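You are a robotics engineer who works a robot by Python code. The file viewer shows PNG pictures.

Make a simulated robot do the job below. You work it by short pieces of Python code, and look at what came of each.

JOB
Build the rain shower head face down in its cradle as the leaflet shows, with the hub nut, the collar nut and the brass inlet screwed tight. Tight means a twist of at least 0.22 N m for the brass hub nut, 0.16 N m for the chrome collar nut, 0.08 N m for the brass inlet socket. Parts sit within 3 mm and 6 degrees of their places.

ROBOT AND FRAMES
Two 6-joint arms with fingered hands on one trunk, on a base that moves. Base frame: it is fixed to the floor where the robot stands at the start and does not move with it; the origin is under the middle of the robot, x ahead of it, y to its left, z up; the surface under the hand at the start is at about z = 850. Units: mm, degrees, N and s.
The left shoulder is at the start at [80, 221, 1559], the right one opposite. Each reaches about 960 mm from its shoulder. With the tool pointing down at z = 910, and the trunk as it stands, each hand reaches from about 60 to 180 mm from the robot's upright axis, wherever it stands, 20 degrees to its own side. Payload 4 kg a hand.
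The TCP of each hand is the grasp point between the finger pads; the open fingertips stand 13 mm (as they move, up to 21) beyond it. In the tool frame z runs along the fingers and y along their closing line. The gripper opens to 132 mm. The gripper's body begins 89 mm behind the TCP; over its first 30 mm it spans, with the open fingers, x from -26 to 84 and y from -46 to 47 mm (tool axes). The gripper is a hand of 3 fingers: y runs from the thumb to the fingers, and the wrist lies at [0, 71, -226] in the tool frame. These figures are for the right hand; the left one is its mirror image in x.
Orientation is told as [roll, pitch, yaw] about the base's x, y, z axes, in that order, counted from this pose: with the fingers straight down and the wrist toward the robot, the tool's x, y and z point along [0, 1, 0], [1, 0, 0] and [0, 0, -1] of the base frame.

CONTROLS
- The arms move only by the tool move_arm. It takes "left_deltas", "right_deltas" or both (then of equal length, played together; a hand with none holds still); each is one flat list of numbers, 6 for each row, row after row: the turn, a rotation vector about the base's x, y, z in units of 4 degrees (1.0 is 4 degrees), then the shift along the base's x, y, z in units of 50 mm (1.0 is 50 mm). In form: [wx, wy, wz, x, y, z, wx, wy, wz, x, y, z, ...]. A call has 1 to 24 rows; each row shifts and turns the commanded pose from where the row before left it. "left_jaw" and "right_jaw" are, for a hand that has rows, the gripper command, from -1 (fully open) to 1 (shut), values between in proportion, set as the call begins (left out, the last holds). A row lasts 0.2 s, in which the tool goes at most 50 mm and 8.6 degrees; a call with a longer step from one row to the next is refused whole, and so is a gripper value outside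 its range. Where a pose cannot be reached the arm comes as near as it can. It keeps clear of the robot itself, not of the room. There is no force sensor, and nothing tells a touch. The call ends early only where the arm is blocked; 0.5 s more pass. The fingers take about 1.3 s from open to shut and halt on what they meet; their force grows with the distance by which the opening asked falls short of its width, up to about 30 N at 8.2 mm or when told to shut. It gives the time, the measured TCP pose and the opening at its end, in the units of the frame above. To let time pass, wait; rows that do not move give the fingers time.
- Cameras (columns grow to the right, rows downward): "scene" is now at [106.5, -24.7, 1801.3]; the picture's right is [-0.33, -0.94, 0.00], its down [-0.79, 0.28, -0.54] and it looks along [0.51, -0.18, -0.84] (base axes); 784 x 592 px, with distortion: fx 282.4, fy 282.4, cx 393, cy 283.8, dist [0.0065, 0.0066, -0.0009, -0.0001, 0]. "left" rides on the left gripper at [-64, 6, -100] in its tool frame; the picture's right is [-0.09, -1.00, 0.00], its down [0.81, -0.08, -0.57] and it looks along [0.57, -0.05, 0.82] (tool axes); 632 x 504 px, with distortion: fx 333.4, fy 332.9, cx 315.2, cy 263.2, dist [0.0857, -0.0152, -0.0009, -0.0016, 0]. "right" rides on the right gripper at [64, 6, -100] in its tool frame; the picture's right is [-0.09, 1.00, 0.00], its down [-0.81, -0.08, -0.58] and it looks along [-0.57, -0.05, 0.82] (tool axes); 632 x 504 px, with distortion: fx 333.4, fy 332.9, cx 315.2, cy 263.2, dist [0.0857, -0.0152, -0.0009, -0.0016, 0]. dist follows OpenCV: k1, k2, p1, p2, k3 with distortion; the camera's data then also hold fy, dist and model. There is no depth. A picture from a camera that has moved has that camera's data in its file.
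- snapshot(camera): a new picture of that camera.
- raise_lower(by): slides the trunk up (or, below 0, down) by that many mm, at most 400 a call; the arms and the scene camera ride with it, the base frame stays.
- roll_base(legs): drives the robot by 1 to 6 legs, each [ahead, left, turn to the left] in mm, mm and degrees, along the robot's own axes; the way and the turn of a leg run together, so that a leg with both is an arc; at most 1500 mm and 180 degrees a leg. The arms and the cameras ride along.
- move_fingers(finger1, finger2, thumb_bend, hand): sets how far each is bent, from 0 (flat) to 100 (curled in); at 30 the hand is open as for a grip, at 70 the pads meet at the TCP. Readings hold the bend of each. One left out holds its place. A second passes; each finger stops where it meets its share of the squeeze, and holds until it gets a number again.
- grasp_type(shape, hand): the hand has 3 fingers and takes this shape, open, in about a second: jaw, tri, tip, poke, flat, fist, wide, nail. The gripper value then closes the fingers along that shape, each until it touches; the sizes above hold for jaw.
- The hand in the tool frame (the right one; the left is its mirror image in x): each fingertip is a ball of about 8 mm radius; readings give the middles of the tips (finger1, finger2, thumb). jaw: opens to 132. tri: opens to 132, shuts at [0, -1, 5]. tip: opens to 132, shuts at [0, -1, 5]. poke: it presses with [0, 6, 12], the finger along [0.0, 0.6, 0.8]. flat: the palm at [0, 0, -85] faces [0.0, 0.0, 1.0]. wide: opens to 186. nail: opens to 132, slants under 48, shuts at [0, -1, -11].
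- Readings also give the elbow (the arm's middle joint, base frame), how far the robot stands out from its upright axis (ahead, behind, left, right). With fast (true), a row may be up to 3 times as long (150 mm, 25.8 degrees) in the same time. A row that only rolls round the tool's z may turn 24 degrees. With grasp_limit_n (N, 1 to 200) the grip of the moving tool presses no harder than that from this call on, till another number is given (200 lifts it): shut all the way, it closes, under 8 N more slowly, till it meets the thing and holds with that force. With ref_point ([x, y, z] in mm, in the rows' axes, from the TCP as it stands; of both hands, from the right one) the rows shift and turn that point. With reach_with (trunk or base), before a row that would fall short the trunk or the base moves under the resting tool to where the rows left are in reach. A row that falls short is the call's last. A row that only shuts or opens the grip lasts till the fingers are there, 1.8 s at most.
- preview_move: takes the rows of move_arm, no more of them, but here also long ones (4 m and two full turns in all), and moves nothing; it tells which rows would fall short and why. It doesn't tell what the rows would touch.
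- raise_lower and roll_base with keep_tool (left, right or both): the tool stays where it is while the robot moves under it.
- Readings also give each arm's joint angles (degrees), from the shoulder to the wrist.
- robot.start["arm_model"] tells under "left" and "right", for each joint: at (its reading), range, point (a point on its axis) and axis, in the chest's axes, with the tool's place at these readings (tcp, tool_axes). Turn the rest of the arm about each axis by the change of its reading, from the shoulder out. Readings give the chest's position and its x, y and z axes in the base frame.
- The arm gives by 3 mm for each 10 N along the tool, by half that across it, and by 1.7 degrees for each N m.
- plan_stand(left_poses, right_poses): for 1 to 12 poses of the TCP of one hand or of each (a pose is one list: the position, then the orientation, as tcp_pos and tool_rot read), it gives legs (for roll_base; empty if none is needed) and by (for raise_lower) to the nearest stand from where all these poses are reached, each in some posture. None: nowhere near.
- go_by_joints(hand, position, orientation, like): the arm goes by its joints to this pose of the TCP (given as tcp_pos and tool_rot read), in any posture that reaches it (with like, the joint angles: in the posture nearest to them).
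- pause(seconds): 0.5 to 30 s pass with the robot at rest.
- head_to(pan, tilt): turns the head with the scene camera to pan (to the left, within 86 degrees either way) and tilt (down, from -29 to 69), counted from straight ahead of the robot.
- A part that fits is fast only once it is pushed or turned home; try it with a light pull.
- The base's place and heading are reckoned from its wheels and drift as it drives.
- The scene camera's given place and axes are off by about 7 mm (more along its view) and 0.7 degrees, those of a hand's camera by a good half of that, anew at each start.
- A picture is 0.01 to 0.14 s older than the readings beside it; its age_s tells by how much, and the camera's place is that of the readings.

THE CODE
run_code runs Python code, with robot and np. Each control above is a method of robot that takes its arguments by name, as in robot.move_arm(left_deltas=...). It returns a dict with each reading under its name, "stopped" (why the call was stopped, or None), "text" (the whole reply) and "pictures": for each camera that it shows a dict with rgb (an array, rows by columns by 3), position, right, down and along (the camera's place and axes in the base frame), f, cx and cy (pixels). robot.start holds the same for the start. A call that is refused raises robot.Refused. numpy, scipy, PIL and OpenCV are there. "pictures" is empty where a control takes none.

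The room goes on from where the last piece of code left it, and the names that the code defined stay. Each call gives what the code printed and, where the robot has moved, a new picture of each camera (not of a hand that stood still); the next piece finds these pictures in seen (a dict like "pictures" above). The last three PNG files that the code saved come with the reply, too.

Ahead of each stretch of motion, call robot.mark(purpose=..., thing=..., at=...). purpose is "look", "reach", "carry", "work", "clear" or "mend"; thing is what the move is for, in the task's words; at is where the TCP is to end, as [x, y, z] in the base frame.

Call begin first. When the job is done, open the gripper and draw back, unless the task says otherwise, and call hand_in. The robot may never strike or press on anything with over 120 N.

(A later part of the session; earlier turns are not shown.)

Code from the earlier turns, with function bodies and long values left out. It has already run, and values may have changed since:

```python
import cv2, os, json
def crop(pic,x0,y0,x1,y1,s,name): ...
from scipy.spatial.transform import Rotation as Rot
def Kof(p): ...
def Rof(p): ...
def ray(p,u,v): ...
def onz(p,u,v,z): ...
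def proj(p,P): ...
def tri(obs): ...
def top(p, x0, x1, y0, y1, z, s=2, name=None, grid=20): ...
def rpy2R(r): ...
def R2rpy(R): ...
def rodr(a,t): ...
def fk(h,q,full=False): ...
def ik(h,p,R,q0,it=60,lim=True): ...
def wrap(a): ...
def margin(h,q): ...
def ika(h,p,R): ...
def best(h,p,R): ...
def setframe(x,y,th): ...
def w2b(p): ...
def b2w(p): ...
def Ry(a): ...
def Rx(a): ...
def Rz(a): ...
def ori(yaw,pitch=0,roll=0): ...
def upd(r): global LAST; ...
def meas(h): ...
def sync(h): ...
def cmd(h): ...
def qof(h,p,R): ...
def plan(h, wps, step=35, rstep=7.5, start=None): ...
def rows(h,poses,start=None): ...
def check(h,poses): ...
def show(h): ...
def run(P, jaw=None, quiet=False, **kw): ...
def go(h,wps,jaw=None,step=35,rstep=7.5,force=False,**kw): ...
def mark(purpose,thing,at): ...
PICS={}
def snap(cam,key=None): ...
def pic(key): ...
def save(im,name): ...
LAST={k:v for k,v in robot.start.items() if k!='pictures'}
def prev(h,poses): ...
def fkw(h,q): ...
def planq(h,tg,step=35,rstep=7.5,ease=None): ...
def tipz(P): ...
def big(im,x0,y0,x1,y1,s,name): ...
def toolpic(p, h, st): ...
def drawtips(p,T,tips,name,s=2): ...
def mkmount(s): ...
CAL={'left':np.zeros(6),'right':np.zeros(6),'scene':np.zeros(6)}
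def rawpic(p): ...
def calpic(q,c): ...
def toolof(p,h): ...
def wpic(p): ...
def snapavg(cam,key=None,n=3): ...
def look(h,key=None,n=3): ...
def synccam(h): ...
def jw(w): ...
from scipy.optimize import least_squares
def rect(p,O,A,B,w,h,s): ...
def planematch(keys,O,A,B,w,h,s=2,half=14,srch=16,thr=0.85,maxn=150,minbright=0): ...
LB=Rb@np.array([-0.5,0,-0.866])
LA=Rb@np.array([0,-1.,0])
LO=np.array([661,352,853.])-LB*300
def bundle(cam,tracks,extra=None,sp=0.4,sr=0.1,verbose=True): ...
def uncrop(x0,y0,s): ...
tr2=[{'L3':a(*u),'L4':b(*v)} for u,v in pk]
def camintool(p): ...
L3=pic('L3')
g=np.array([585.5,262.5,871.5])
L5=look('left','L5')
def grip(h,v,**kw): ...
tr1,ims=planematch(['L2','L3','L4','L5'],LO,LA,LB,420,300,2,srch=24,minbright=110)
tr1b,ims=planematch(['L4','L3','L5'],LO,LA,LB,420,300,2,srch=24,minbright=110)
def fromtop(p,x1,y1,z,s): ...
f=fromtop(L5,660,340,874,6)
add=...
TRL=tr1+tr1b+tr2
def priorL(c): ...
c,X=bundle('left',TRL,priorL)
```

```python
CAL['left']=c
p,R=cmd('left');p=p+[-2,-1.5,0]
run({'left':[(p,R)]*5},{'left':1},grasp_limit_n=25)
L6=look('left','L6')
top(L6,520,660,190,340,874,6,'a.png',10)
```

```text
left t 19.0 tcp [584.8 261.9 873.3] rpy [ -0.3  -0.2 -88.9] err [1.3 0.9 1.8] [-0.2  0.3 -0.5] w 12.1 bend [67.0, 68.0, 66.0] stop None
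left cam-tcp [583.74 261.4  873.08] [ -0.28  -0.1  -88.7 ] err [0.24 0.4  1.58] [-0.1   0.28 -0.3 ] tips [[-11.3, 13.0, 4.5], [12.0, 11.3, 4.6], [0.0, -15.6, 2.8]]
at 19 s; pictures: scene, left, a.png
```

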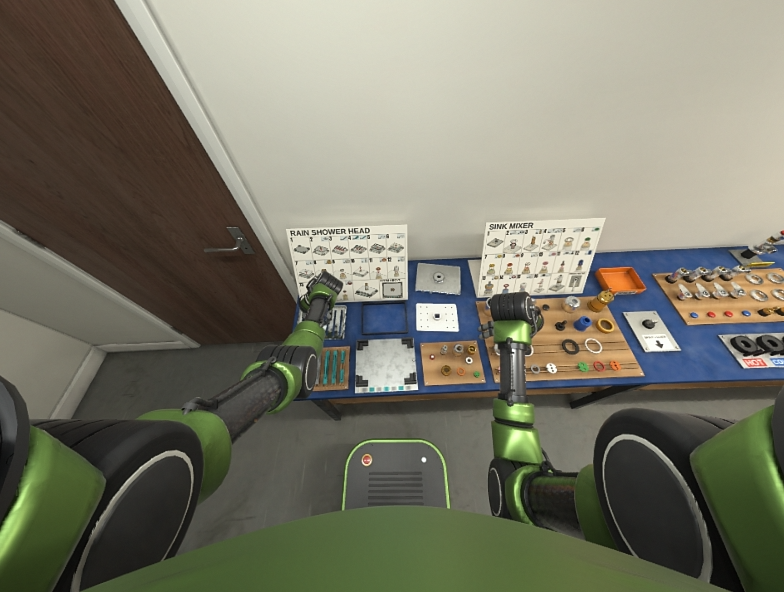

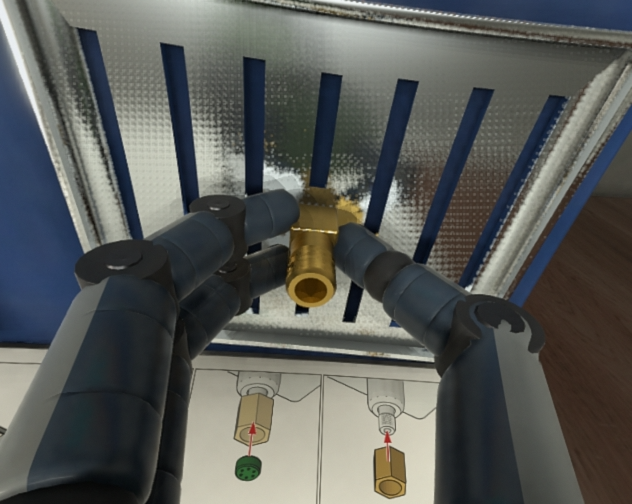

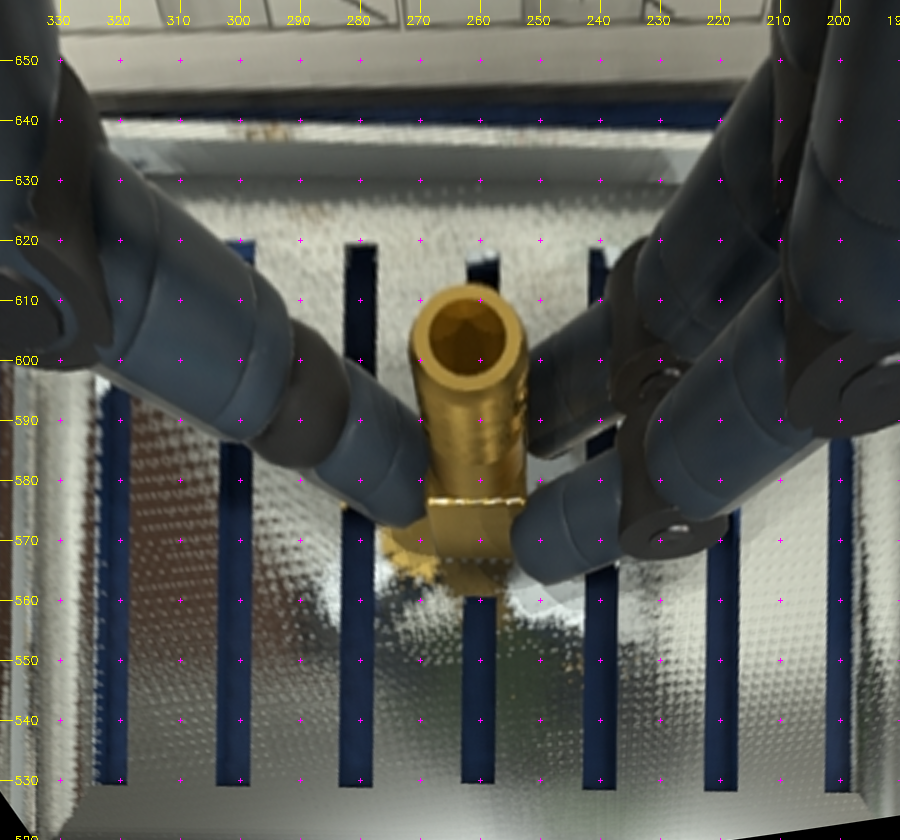

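```python
C=np.array([428.6,22.3,0]);YAW=1.25
p,R=cmd('left')
mark('carry','face plate',C+[0,0,882])
go('left',[(p+[-2,0,25],None,13),(p+[-25,-30,48],None,22),([455,65,920],ori(-87.3),32),([428.6,22.3,908],ori(-87.3),20)])
L7=look('left','L7')
top(L7,345,520,-90,135,890,5,'a.png',10)
```

```text
left t 23.2 tcp [428.2  22.6 911. ] rpy [ -0.3   0.  -87.3] err [-0.4  0.3  3. ] [-0.   0.3  0. ] w 10.4 bend [67.0, 72.0, 66.0] stop None
left cam-tcp [427.28  22.01 909.83] [ -0.34   0.1  -87.3 ] err [-1.32 -0.29  1.83] [ 0.08  0.34 -0.  ] tips [[-12.4, 14.2, 5.7], [11.8, 4.6, 2.3], [0.1, -12.3, 1.2]]
at 23 s; pictures: scene, left, a.png
```

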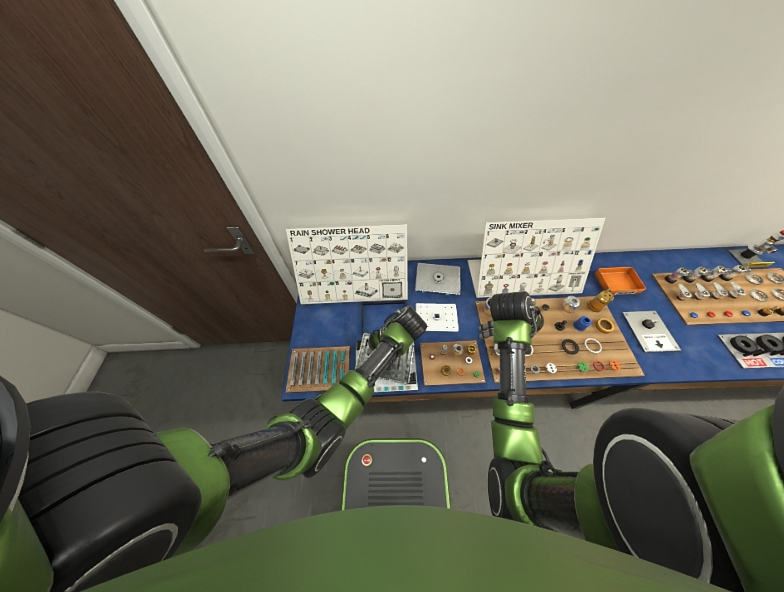

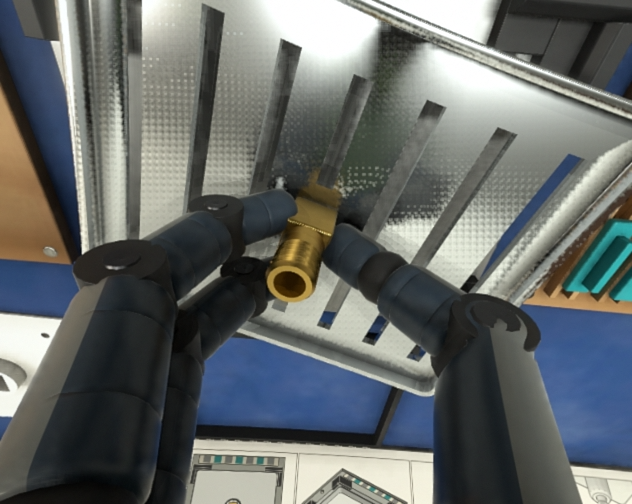

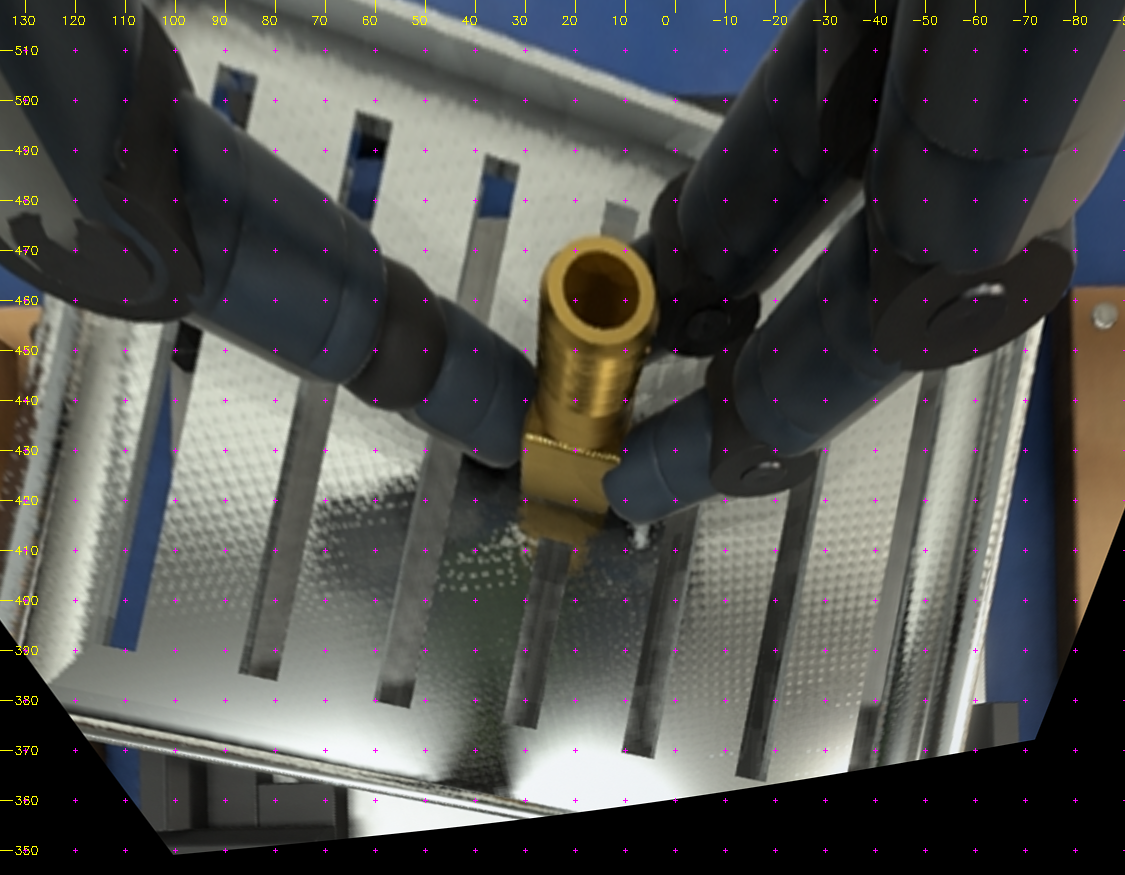

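```python
def pnp(p,M,uv,R0,t0,w=None):
    M=np.array(M,float);uv=np.array(uv,float)
    def f(x): return (proj(p,M@(Rot.from_rotvec(x[:3]).as_matrix()@R0).T+x[3:])-uv).ravel()
    s=least_squares(f,np.r_[0,0,0,t0],x_scale=[.01]*3+[1]*3)
    R=Rot.from_rotvec(s.x[:3]).as_matrix()@R0
    print('pos',s.x[3:].round(1),'rpy',Rot.from_matrix(R).as_euler('xyz',degrees=True).round(1),'rms',np.sqrt(np.mean(s.fun**2)).round(2))
    return s.x[3:],R
f=fromtop(L7,520,135,890,5)
M=[(-53.3,72,0),(-53.3,48,0),(-53.3,24,0),(-52.4,0,0),(-53.3,-24,0),(-53.3,-48,0),(53.3,72,0),(53.3,48,0),(53.3,24,0),(52.4,0,0),(0,0,42.3),(-7.8,7.8,20),(-7.8,-7.8,20)]
uv=[f(*x) for x in [(120,648),(258,677),(393,705),(520,726),(637,755),(750,777),(238,67),(374,117),(502,160),(623,205),(598,290),(527,437),(620,459)]]
pp,Rp=pnp(L7,M,uv,np.eye(3),[428,22,890])
print((np.array([[-69,-89,-3],[-69,89,-3],[69,89,-3],[69,-89,-3]])@Rp.T+pp).round(1))
L7b=snapavg('left','L7b');print(np.abs(L7b['rgb'].astype(int)-L7['rgb']).mean())
S=snapavg('scene','S7');crop(S,330,290,470,410,7,'a.png')
```

```text
pos [426.   20.5 892.8] rpy [  7.9   0.9 -11. ] rms 0.65
[[341.3 -52.3 878.6]
 [375.4 120.7 903.1]
 [510.8  94.2 901. ]
 [476.7 -78.7 876.5]]
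4.023538485366017
at 23 s; pictures: a.png
```

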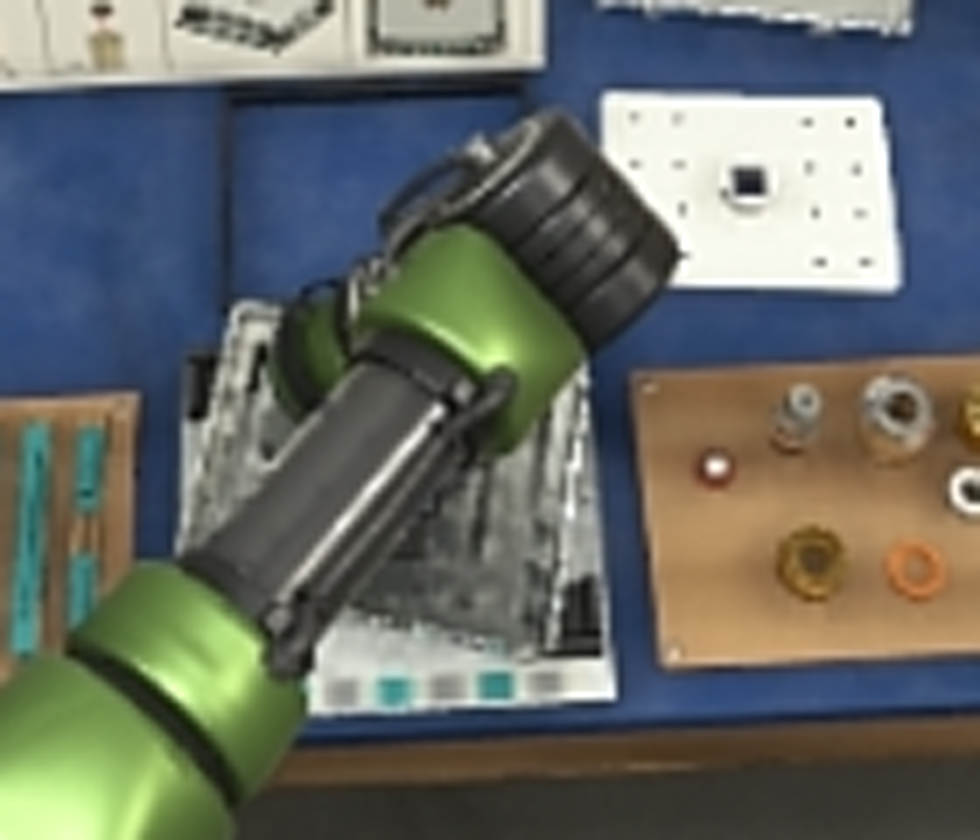

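```python
def overlay(p,lines,name,s=2,box=None,col=(255,255,0)):
    im=cv2.resize(p['rgb'],None,fx=s,fy=s,interpolation=cv2.INTER_CUBIC)
    for L in lines:
        L=np.array(L,float)
        if len(L)==1:
            u=(proj(p,L[0])+.5)*s-.5;cv2.drawMarker(im,tuple(int(round(x)) for x in u),col,cv2.MARKER_CROSS,9,1);continue
        D=np.concatenate([np.linspace(a,b,8) for a,b in zip(L[:-1],L[1:])])
        uv=(proj(p,D)+.5)*s-.5
        uv=uv[(np.abs(uv)<5000).all(1)]
        if len(uv)>1: cv2.polylines(im,[np.round(uv*16).astype(np.int32)],False,col,1,cv2.LINE_AA,4)
    if box: im=im[int(box[1]*s):int(box[3]*s),int(box[0]*s):int(box[2]*s)]
    if name: save(im,name)
    return im
def rectl(x0,x1,y0,y1,z): return np.array([[x0,y0,z],[x1,y0,z],[x1,y1,z],[x0,y1,z],[x0,y0,z]],float)
def circ(c,r,n=24): return np.array([[c[0]+r*np.cos(a),c[1]+r*np.sin(a),c[2]] for a in np.linspace(0,2*np.pi,n+1)])
PLATE=[rectl(-53.3,53.3,y-3.1,y+3.1,0) for y in (-72,-48,-24,24,48,72)]+[rectl(-52.4,-14.5,-3.1,3.1,0),rectl(14.5,52.4,-3.1,3.1,0),circ((0,0,42.3),7.3),rectl(-7.8,7.8,-7.8,7.8,20)]
def tf(lines,p,R): return [np.array(L)@R.T+p for L in lines]
L7c=snapavg('left','L7c',1);print(L7c['tool'][0],L7b['tool'][0],L7['tool'][0])
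overlay(L7c,tf(PLATE,pp,Rp),'a.png')
```

```text
[427.28252578  22.01385422 909.83289089] [427.28252578  22.01385422 909.83289089] [427.28252578  22.01385422 909.83289089]
at 23 s; pictures: a.png
```

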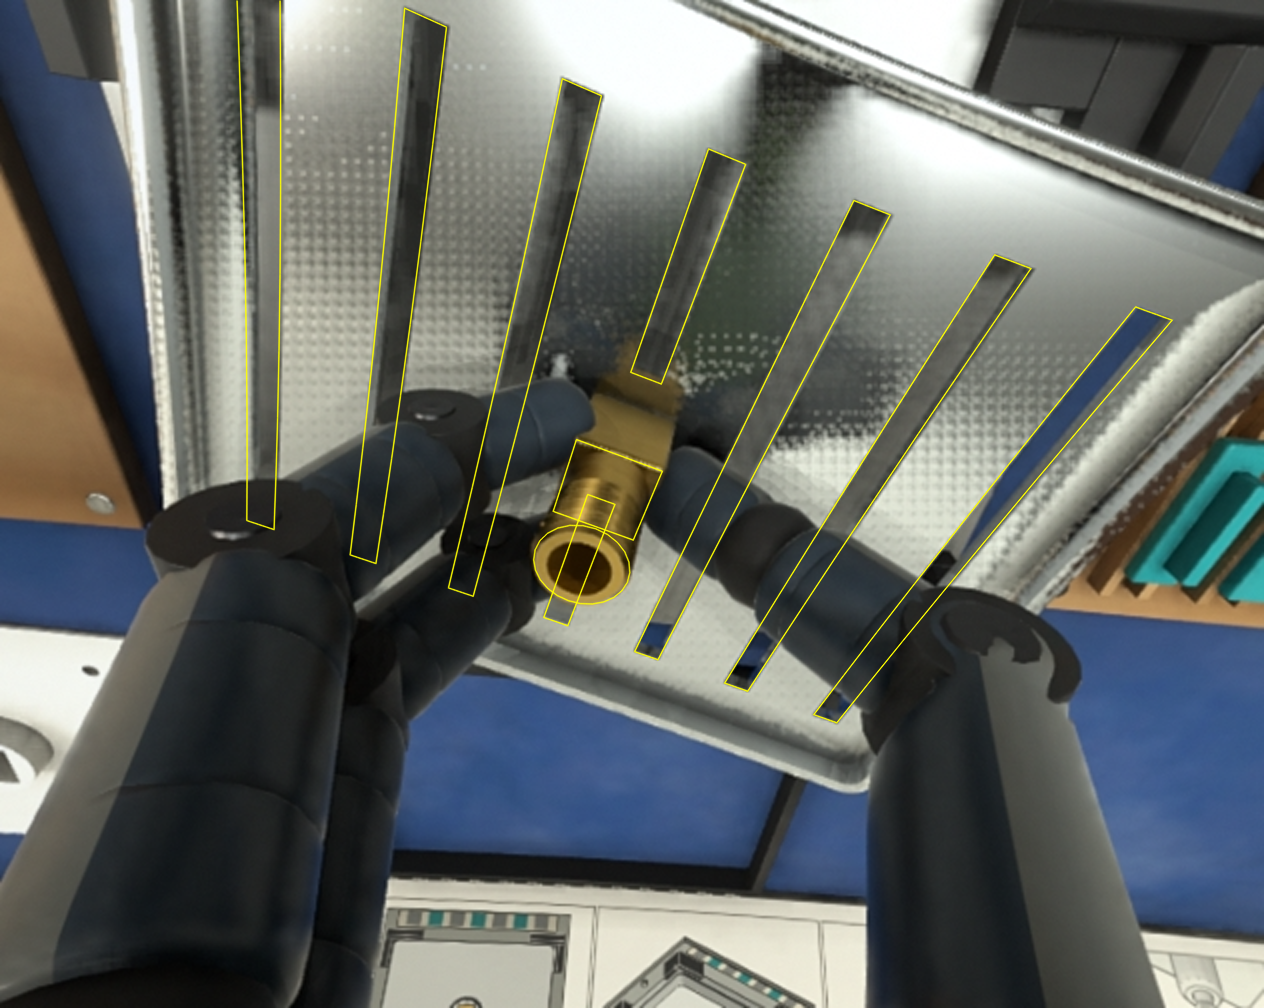

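```python
def handfor(h,objp,objR,tp,tR,ref=None):
    # commanded hand pose that brings the held thing from (objp,objR) to (tp,tR)
    pc,Rc=cmd(h);pm,Rm=ref
    D=tR@objR.T
    return tp+D@(pm-objp)+(pc-pm),D@Rc
for z in (890,878,864):
    T=handfor('left',pp,Rp,C+[0,0,z],Rz(YAW),L7['tool']);q=qof('left',*T);print(T[0].round(1),R2rpy(T[1]).round(1),q.round(1))
print(qof('left',*cmd('left')).round(1),LAST['left_joint angles'])
```

```text
[430.5  26.6 904.9] [ -1.   -7.9 -74.9] [ -31.     8.4   74.5  -21.3 -107.1  -44.8]
[430.5  26.6 892.9] [ -1.   -7.9 -74.9] [ -31.     8.9   71.8  -21.1 -105.1  -43.9]
[430.5  26.6 878.9] [ -1.   -7.9 -74.9] [ -31.     9.6   68.4  -20.8 -102.6  -42.9]
[ -36.1   10.5   71.   -30.8 -107.3  -52.2] [-36.4, 9.7, 0.0, 72.8, -30.8, -108.5, -52.6]
at 23 s; pictures: none, as the robot has not moved
```

```python
T1=handfor('left',pp,Rp,C+[0,0,890],Rz(YAW),L7['tool']);T2=handfor('left',pp,Rp,C+[0,0,882],Rz(YAW),L7['tool'])
go('left',[(T1[0],T1[1],20,4),(T2[0],T2[1],8)])
L8=look('left','L8')
def inhand(p0,objp,objR,p1):
    a,A=p0['tool'];b,B=p1['tool'];D=B@A.T;return b+D@(objp-a),D@objR
e=inhand(L7,pp,Rp,L8);print(e[0],Rot.from_matrix(e[1]).as_euler('xyz',degrees=True))
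overlay(L8,tf(PLATE,*e),'a.png')
top(L8,345,520,-90,135,872,5,'b.png',10)
```

```text
left t 24.6 tcp [429.4  28.2 898.7] rpy [ -1.3  -8.1 -74.8] err [-1.2  1.6  1.8] [-0.3  0.2  0. ] w 10.4 bend [67.0, 72.0, 66.0] stop None
left cam-tcp [430.49  27.42 897.79] [ -1.25  -8.08 -74.83] err [-0.04  0.81  0.93] [-0.25  0.17  0.02] tips [[-12.4, 14.2, 5.7], [11.8, 4.6, 2.3], [0.1, -12.3, 1.2]]
[429.93187383  23.31955168 881.11757791] [-0.26152112 -0.17714636  1.32119903]
at 25 s; pictures: scene, left, a.png, b.png
```

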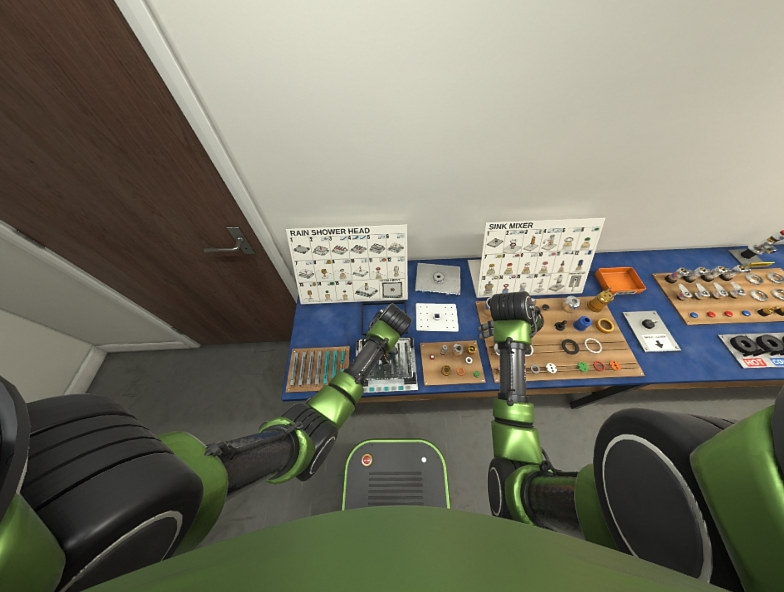

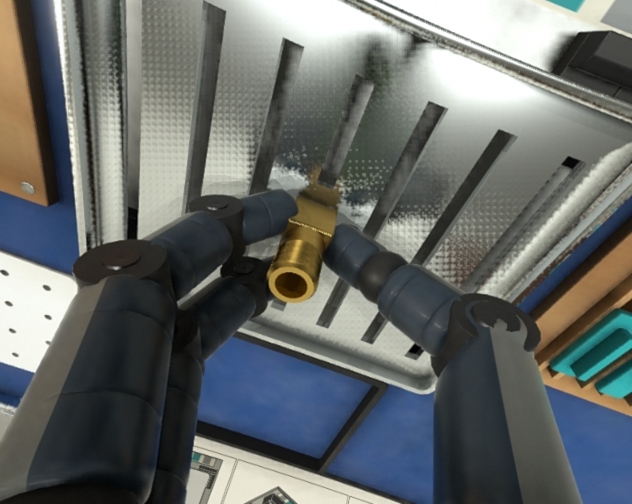

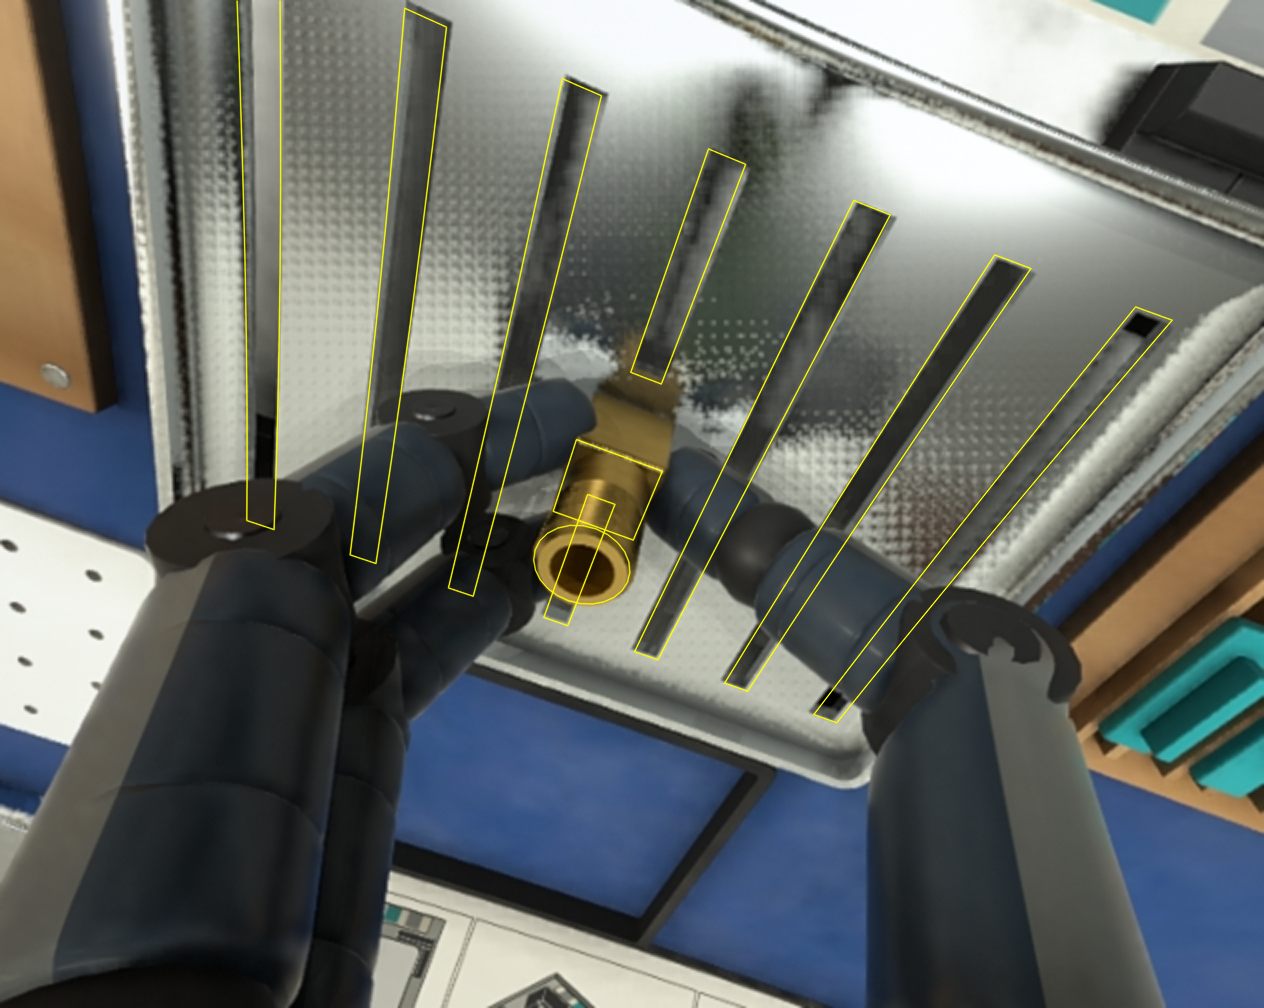

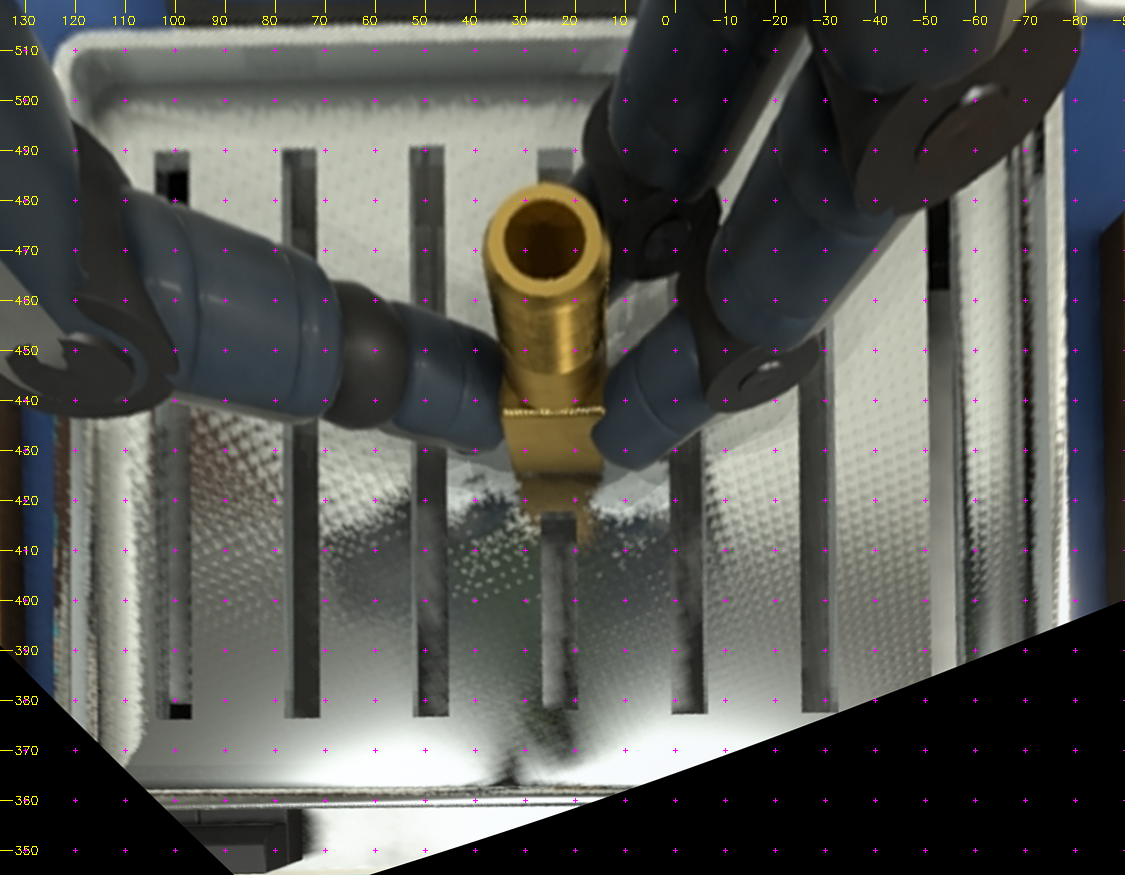

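```python
Cn=onz(pic('L3'),*proj(L3,C+[0,0,858]),858);print(Cn)
C=np.array([Cn[0],Cn[1],0])
d=C[:2]-e[0][:2];p,R=cmd('left')
go('left',[(p+[d[0],d[1],-4],None,6),(p+[d[0],d[1],-18.5],None,4)])
L9=look('left','L9')
e=inhand(L7,pp,Rp,L9);print(e[0])
overlay(L9,tf(PLATE,C+[0,0,863.5],Rz(YAW)),'a.png')
```

```text
[427.44801119  21.30962174 858.        ]
left t 26.0 tcp [427.8  25.8 885.4] rpy [ -1.   -8.  -74.9] err [-0.3  1.2  7. ] [-0.1 -0.1 -0. ] w 11.4 bend [67.0, 72.0, 66.0] stop None
left cam-tcp [427.54  25.79 882.57] [ -1.06  -7.94 -74.75] err [-0.52  1.19  4.22] [-0.07  0.02  0.12] tips [[-12.4, 14.2, 5.7], [11.8, 4.6, 2.3], [0.1, -12.3, 1.2]]
[427.0231588   21.74294616 865.88873023]
at 26 s; pictures: scene, left, a.png
```

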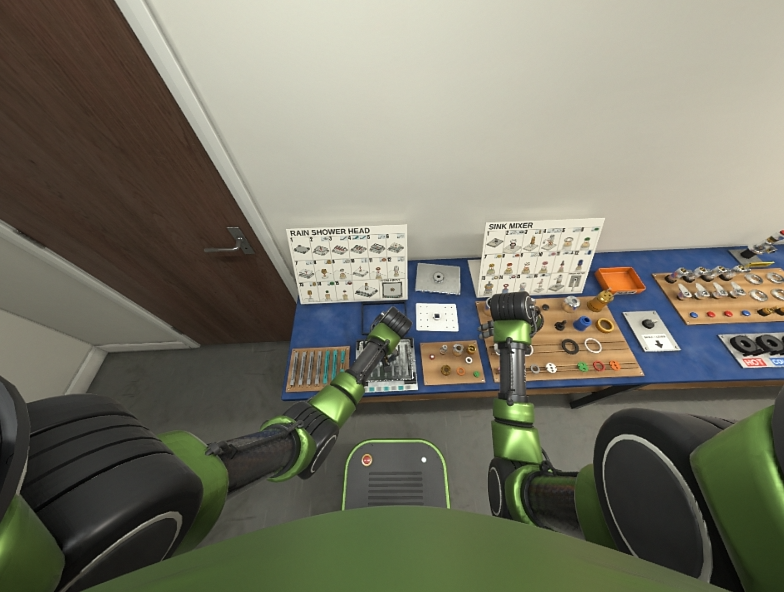

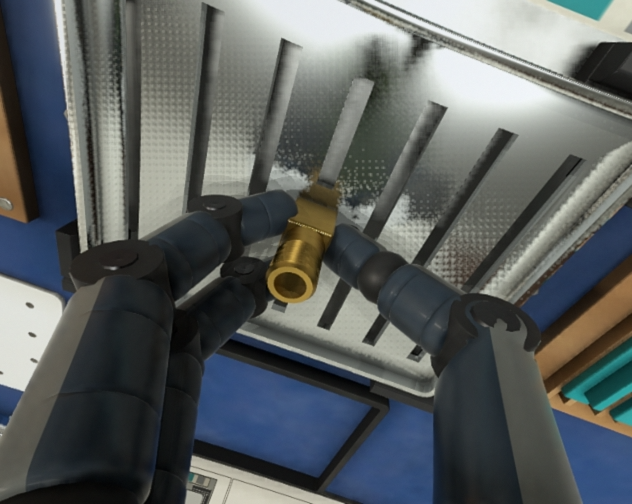

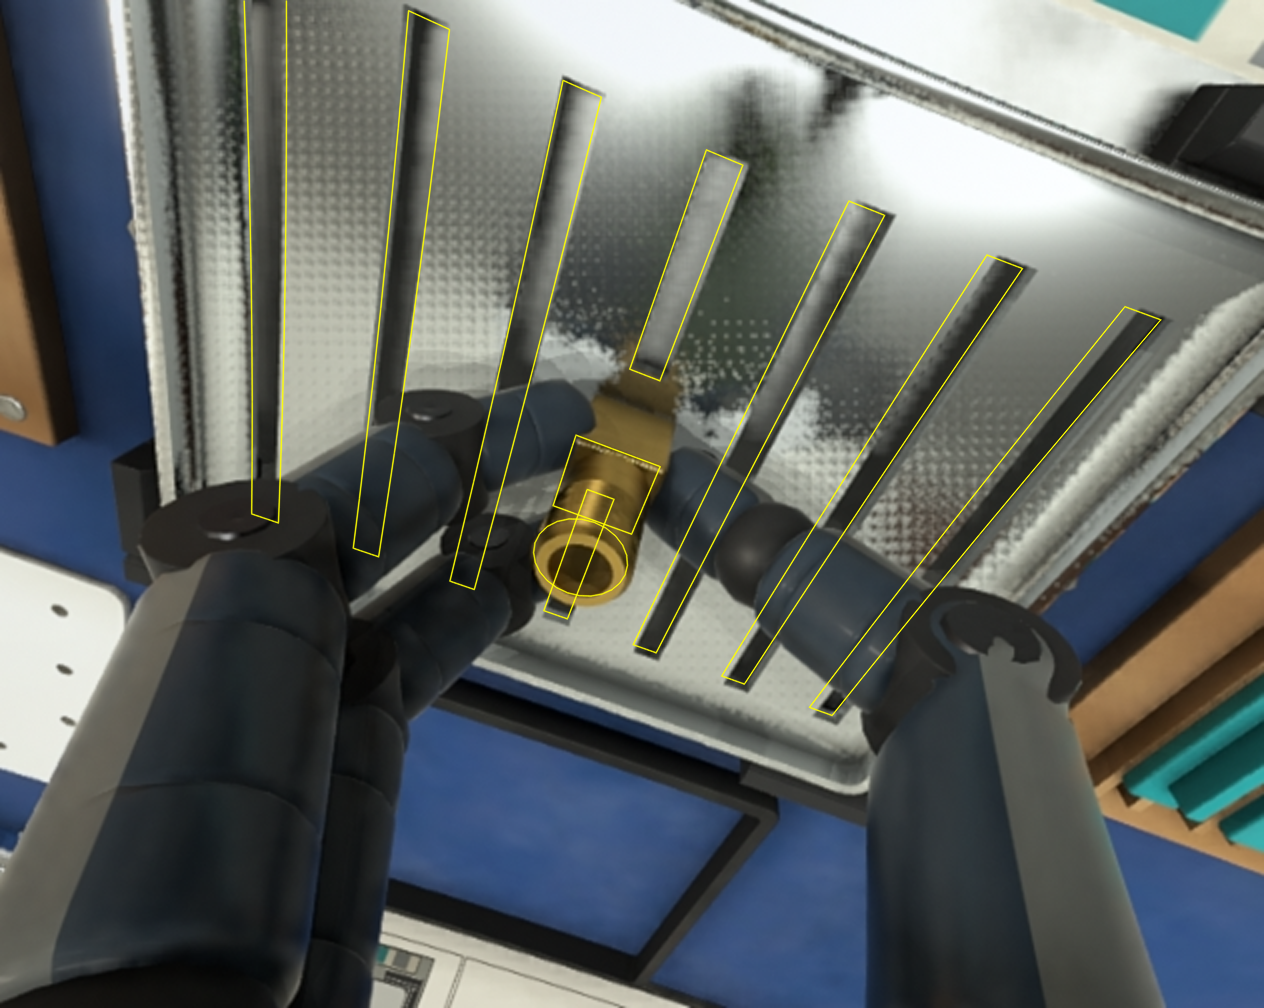

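```python
L9b=look('left','L9b')
e=inhand(L7,pp,Rp,L9b);print(e[0])
print(robot.move_arm.__doc__)
S=snapavg('scene','S9');crop(S,330,300,450,410,8,'a.png')
```

```text
left cam-tcp [427.54  25.79 882.57] [ -1.06  -7.94 -74.75] err [-0.52  1.19  4.22] [-0.07  0.02  0.12] tips [[-12.4, 14.2, 5.7], [11.8, 4.6, 2.3], [0.1, -12.3, 1.2]]
[427.0231588   21.74294616 865.88873023]
None
at 26 s; pictures: a.png
```

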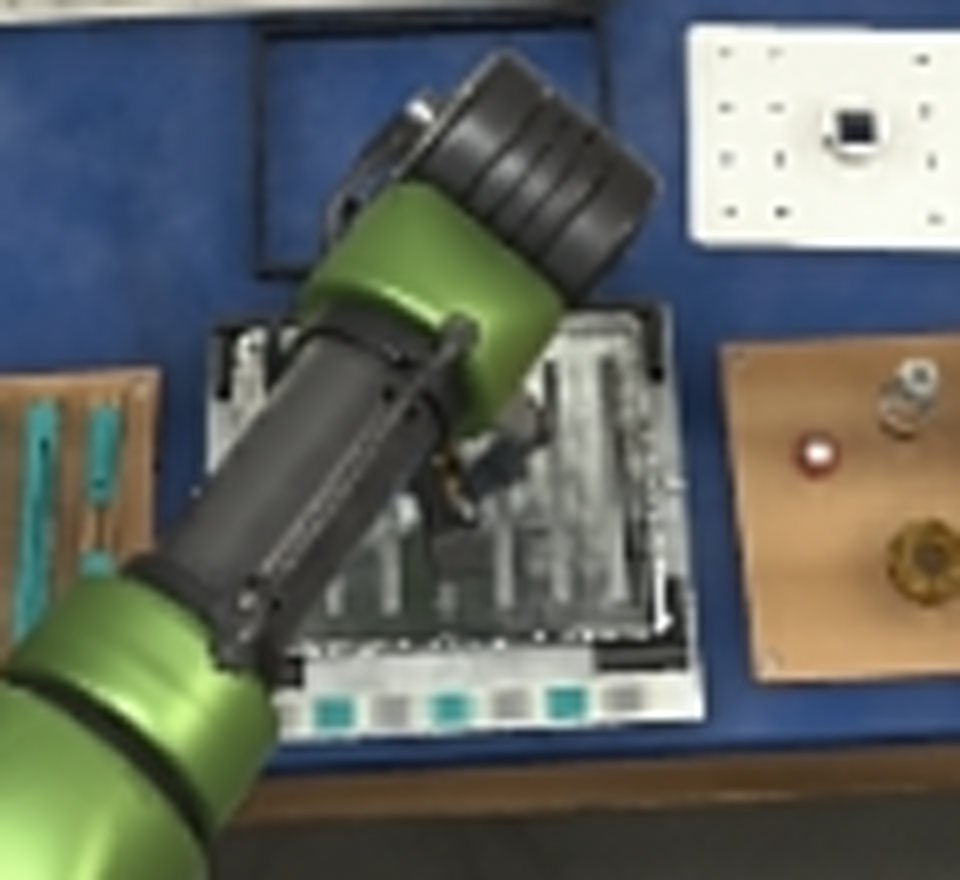

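```python
p,R=cmd('left')
mark('clear','face plate',[420,45,935])
run({'left':[(p+[0,0,2],R)]*3},{'left':jw(44)},quiet=True)
go('left',[(p+[0,0,30],None,15),([422,32,932],ori(-90),20,5)])
L10=look('left','L10')
overlay(L10,tf(PLATE,C+[0,0,865.5],Rz(YAW)),'a.png')
top(L10,345,520,-90,135,865.5,5,'b.png',10)
```

```text
left t 28.9 tcp [420.9  33.8 933.2] rpy [ -0.1  -0.  -89.9] err [-1.1  1.8  1.2] [-0.   0.1  0.1] w 43.3 bend [57.0, 57.0, 57.0] stop None
left cam-tcp [421.2   32.32 932.26] [-3.e-02 -5.e-02 -9.e+01] err [-0.8   0.32  0.26] [-0.05  0.03 -0.  ] tips [[-11.9, 29.7, 5.1], [11.2, 29.9, 4.9], [0.1, -31.0, 3.8]]
at 29 s; pictures: scene, left, a.png, b.png
```

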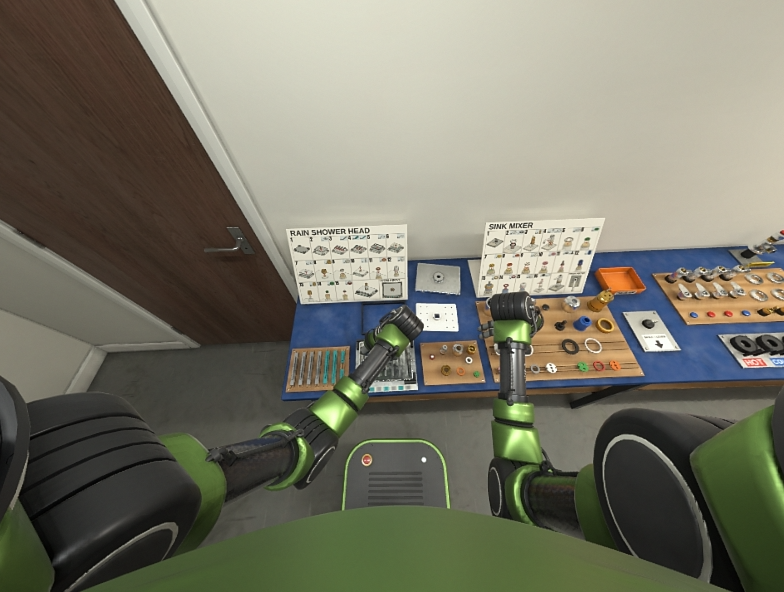

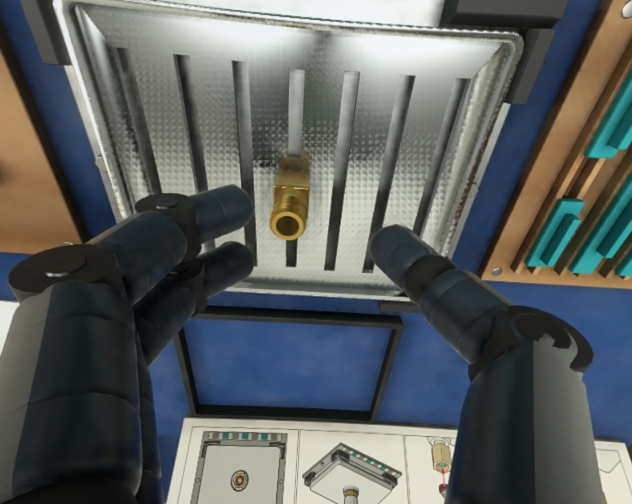

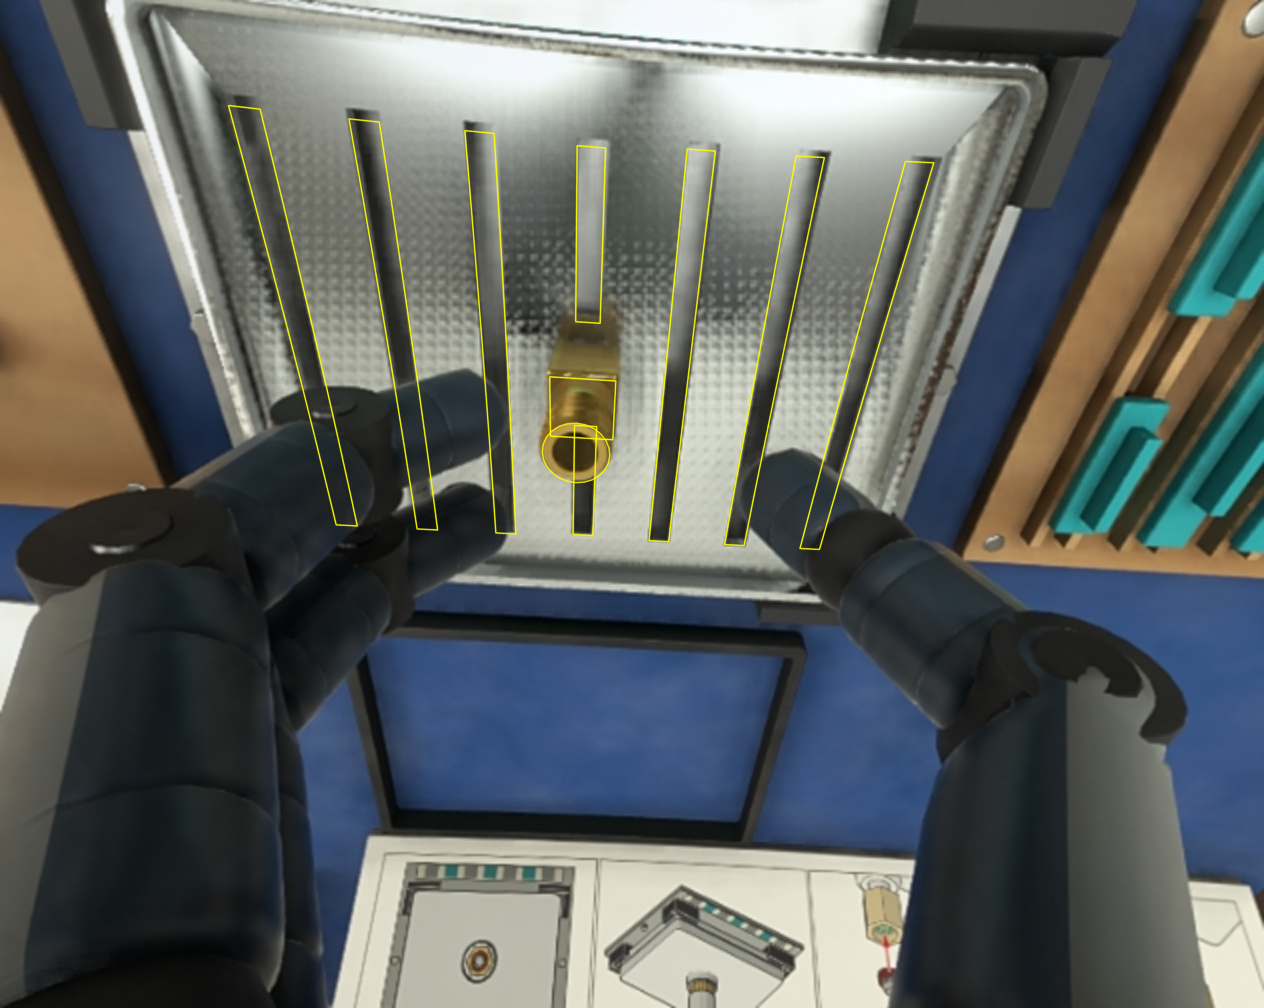

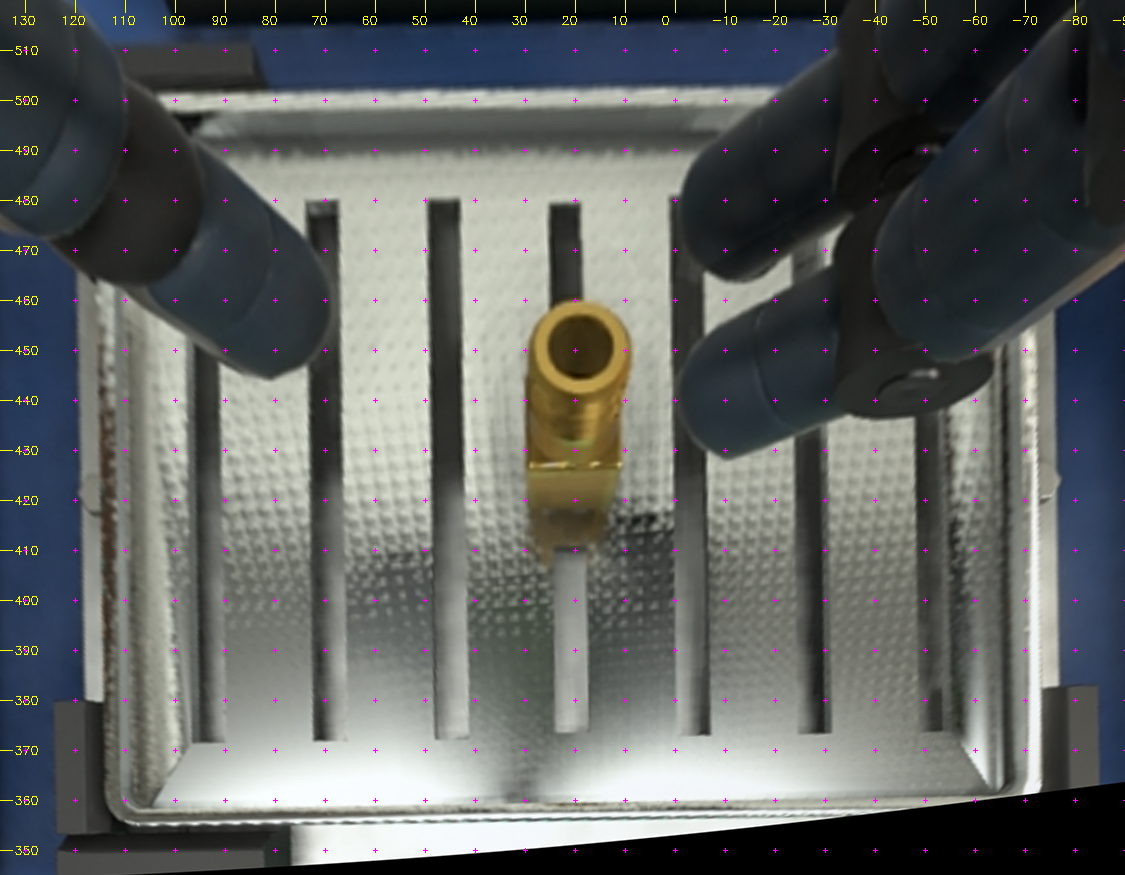

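```python
f=fromtop(L10,520,135,865.5,5)
M=[(-53.3,72,0),(-53.3,48,0),(-53.3,24,0),(-52.4,0,0),(-53.3,-24,0),(-53.3,-48,0),(-53.3,-72,0),(53.3,48,0),(53.3,24,0),(52.4,0,0),(0,0,42.3),(-7.8,7.8,20),(-7.8,-7.8,20)]
uv=[f(*x) for x in [(208,742),(329,741),(451,739),(572,733),(694,735),(815,733),(936,731),(322,200),(444,199),(565,203),(581,346),(528,466),(620,465)]]
PP,RP=pnp(L10,M,uv,np.eye(3),[428,22,865])
# opening for the strips: set on the way
pS=np.array([395,252,935.])
mark('reach','grey nozzle strip',pS)
go('left',[([415,110,938],ori(-90),32),(pS,ori(-88.7),35)],jaw=jw(16))
L11=look('left','L11')
top(L11,330,500,130,370,866,5,'a.png',10)
```

```text
pos [425.7  21.4 867.5] rpy [0.4 0.1 0.9] rms 0.29
left t 31.3 tcp [394.3 256.3 936.5] rpy [ -0.3  -0.1 -89. ] err [-0.7  4.3  1.5] [-0.1  0.3 -0.3] w 15.4 bend [65.0, 65.0, 66.0] stop None
left cam-tcp [393.   255.24 934.99] [-3.700e-01  2.000e-02 -8.903e+01] err [-2.    3.24 -0.01] [ 0.02  0.38 -0.33] tips [[-11.3, 15.8, 5.4], [11.7, 16.7, 4.5], [-0.4, -16.6, 3.6]]
at 31 s; pictures: scene, left, a.png
```

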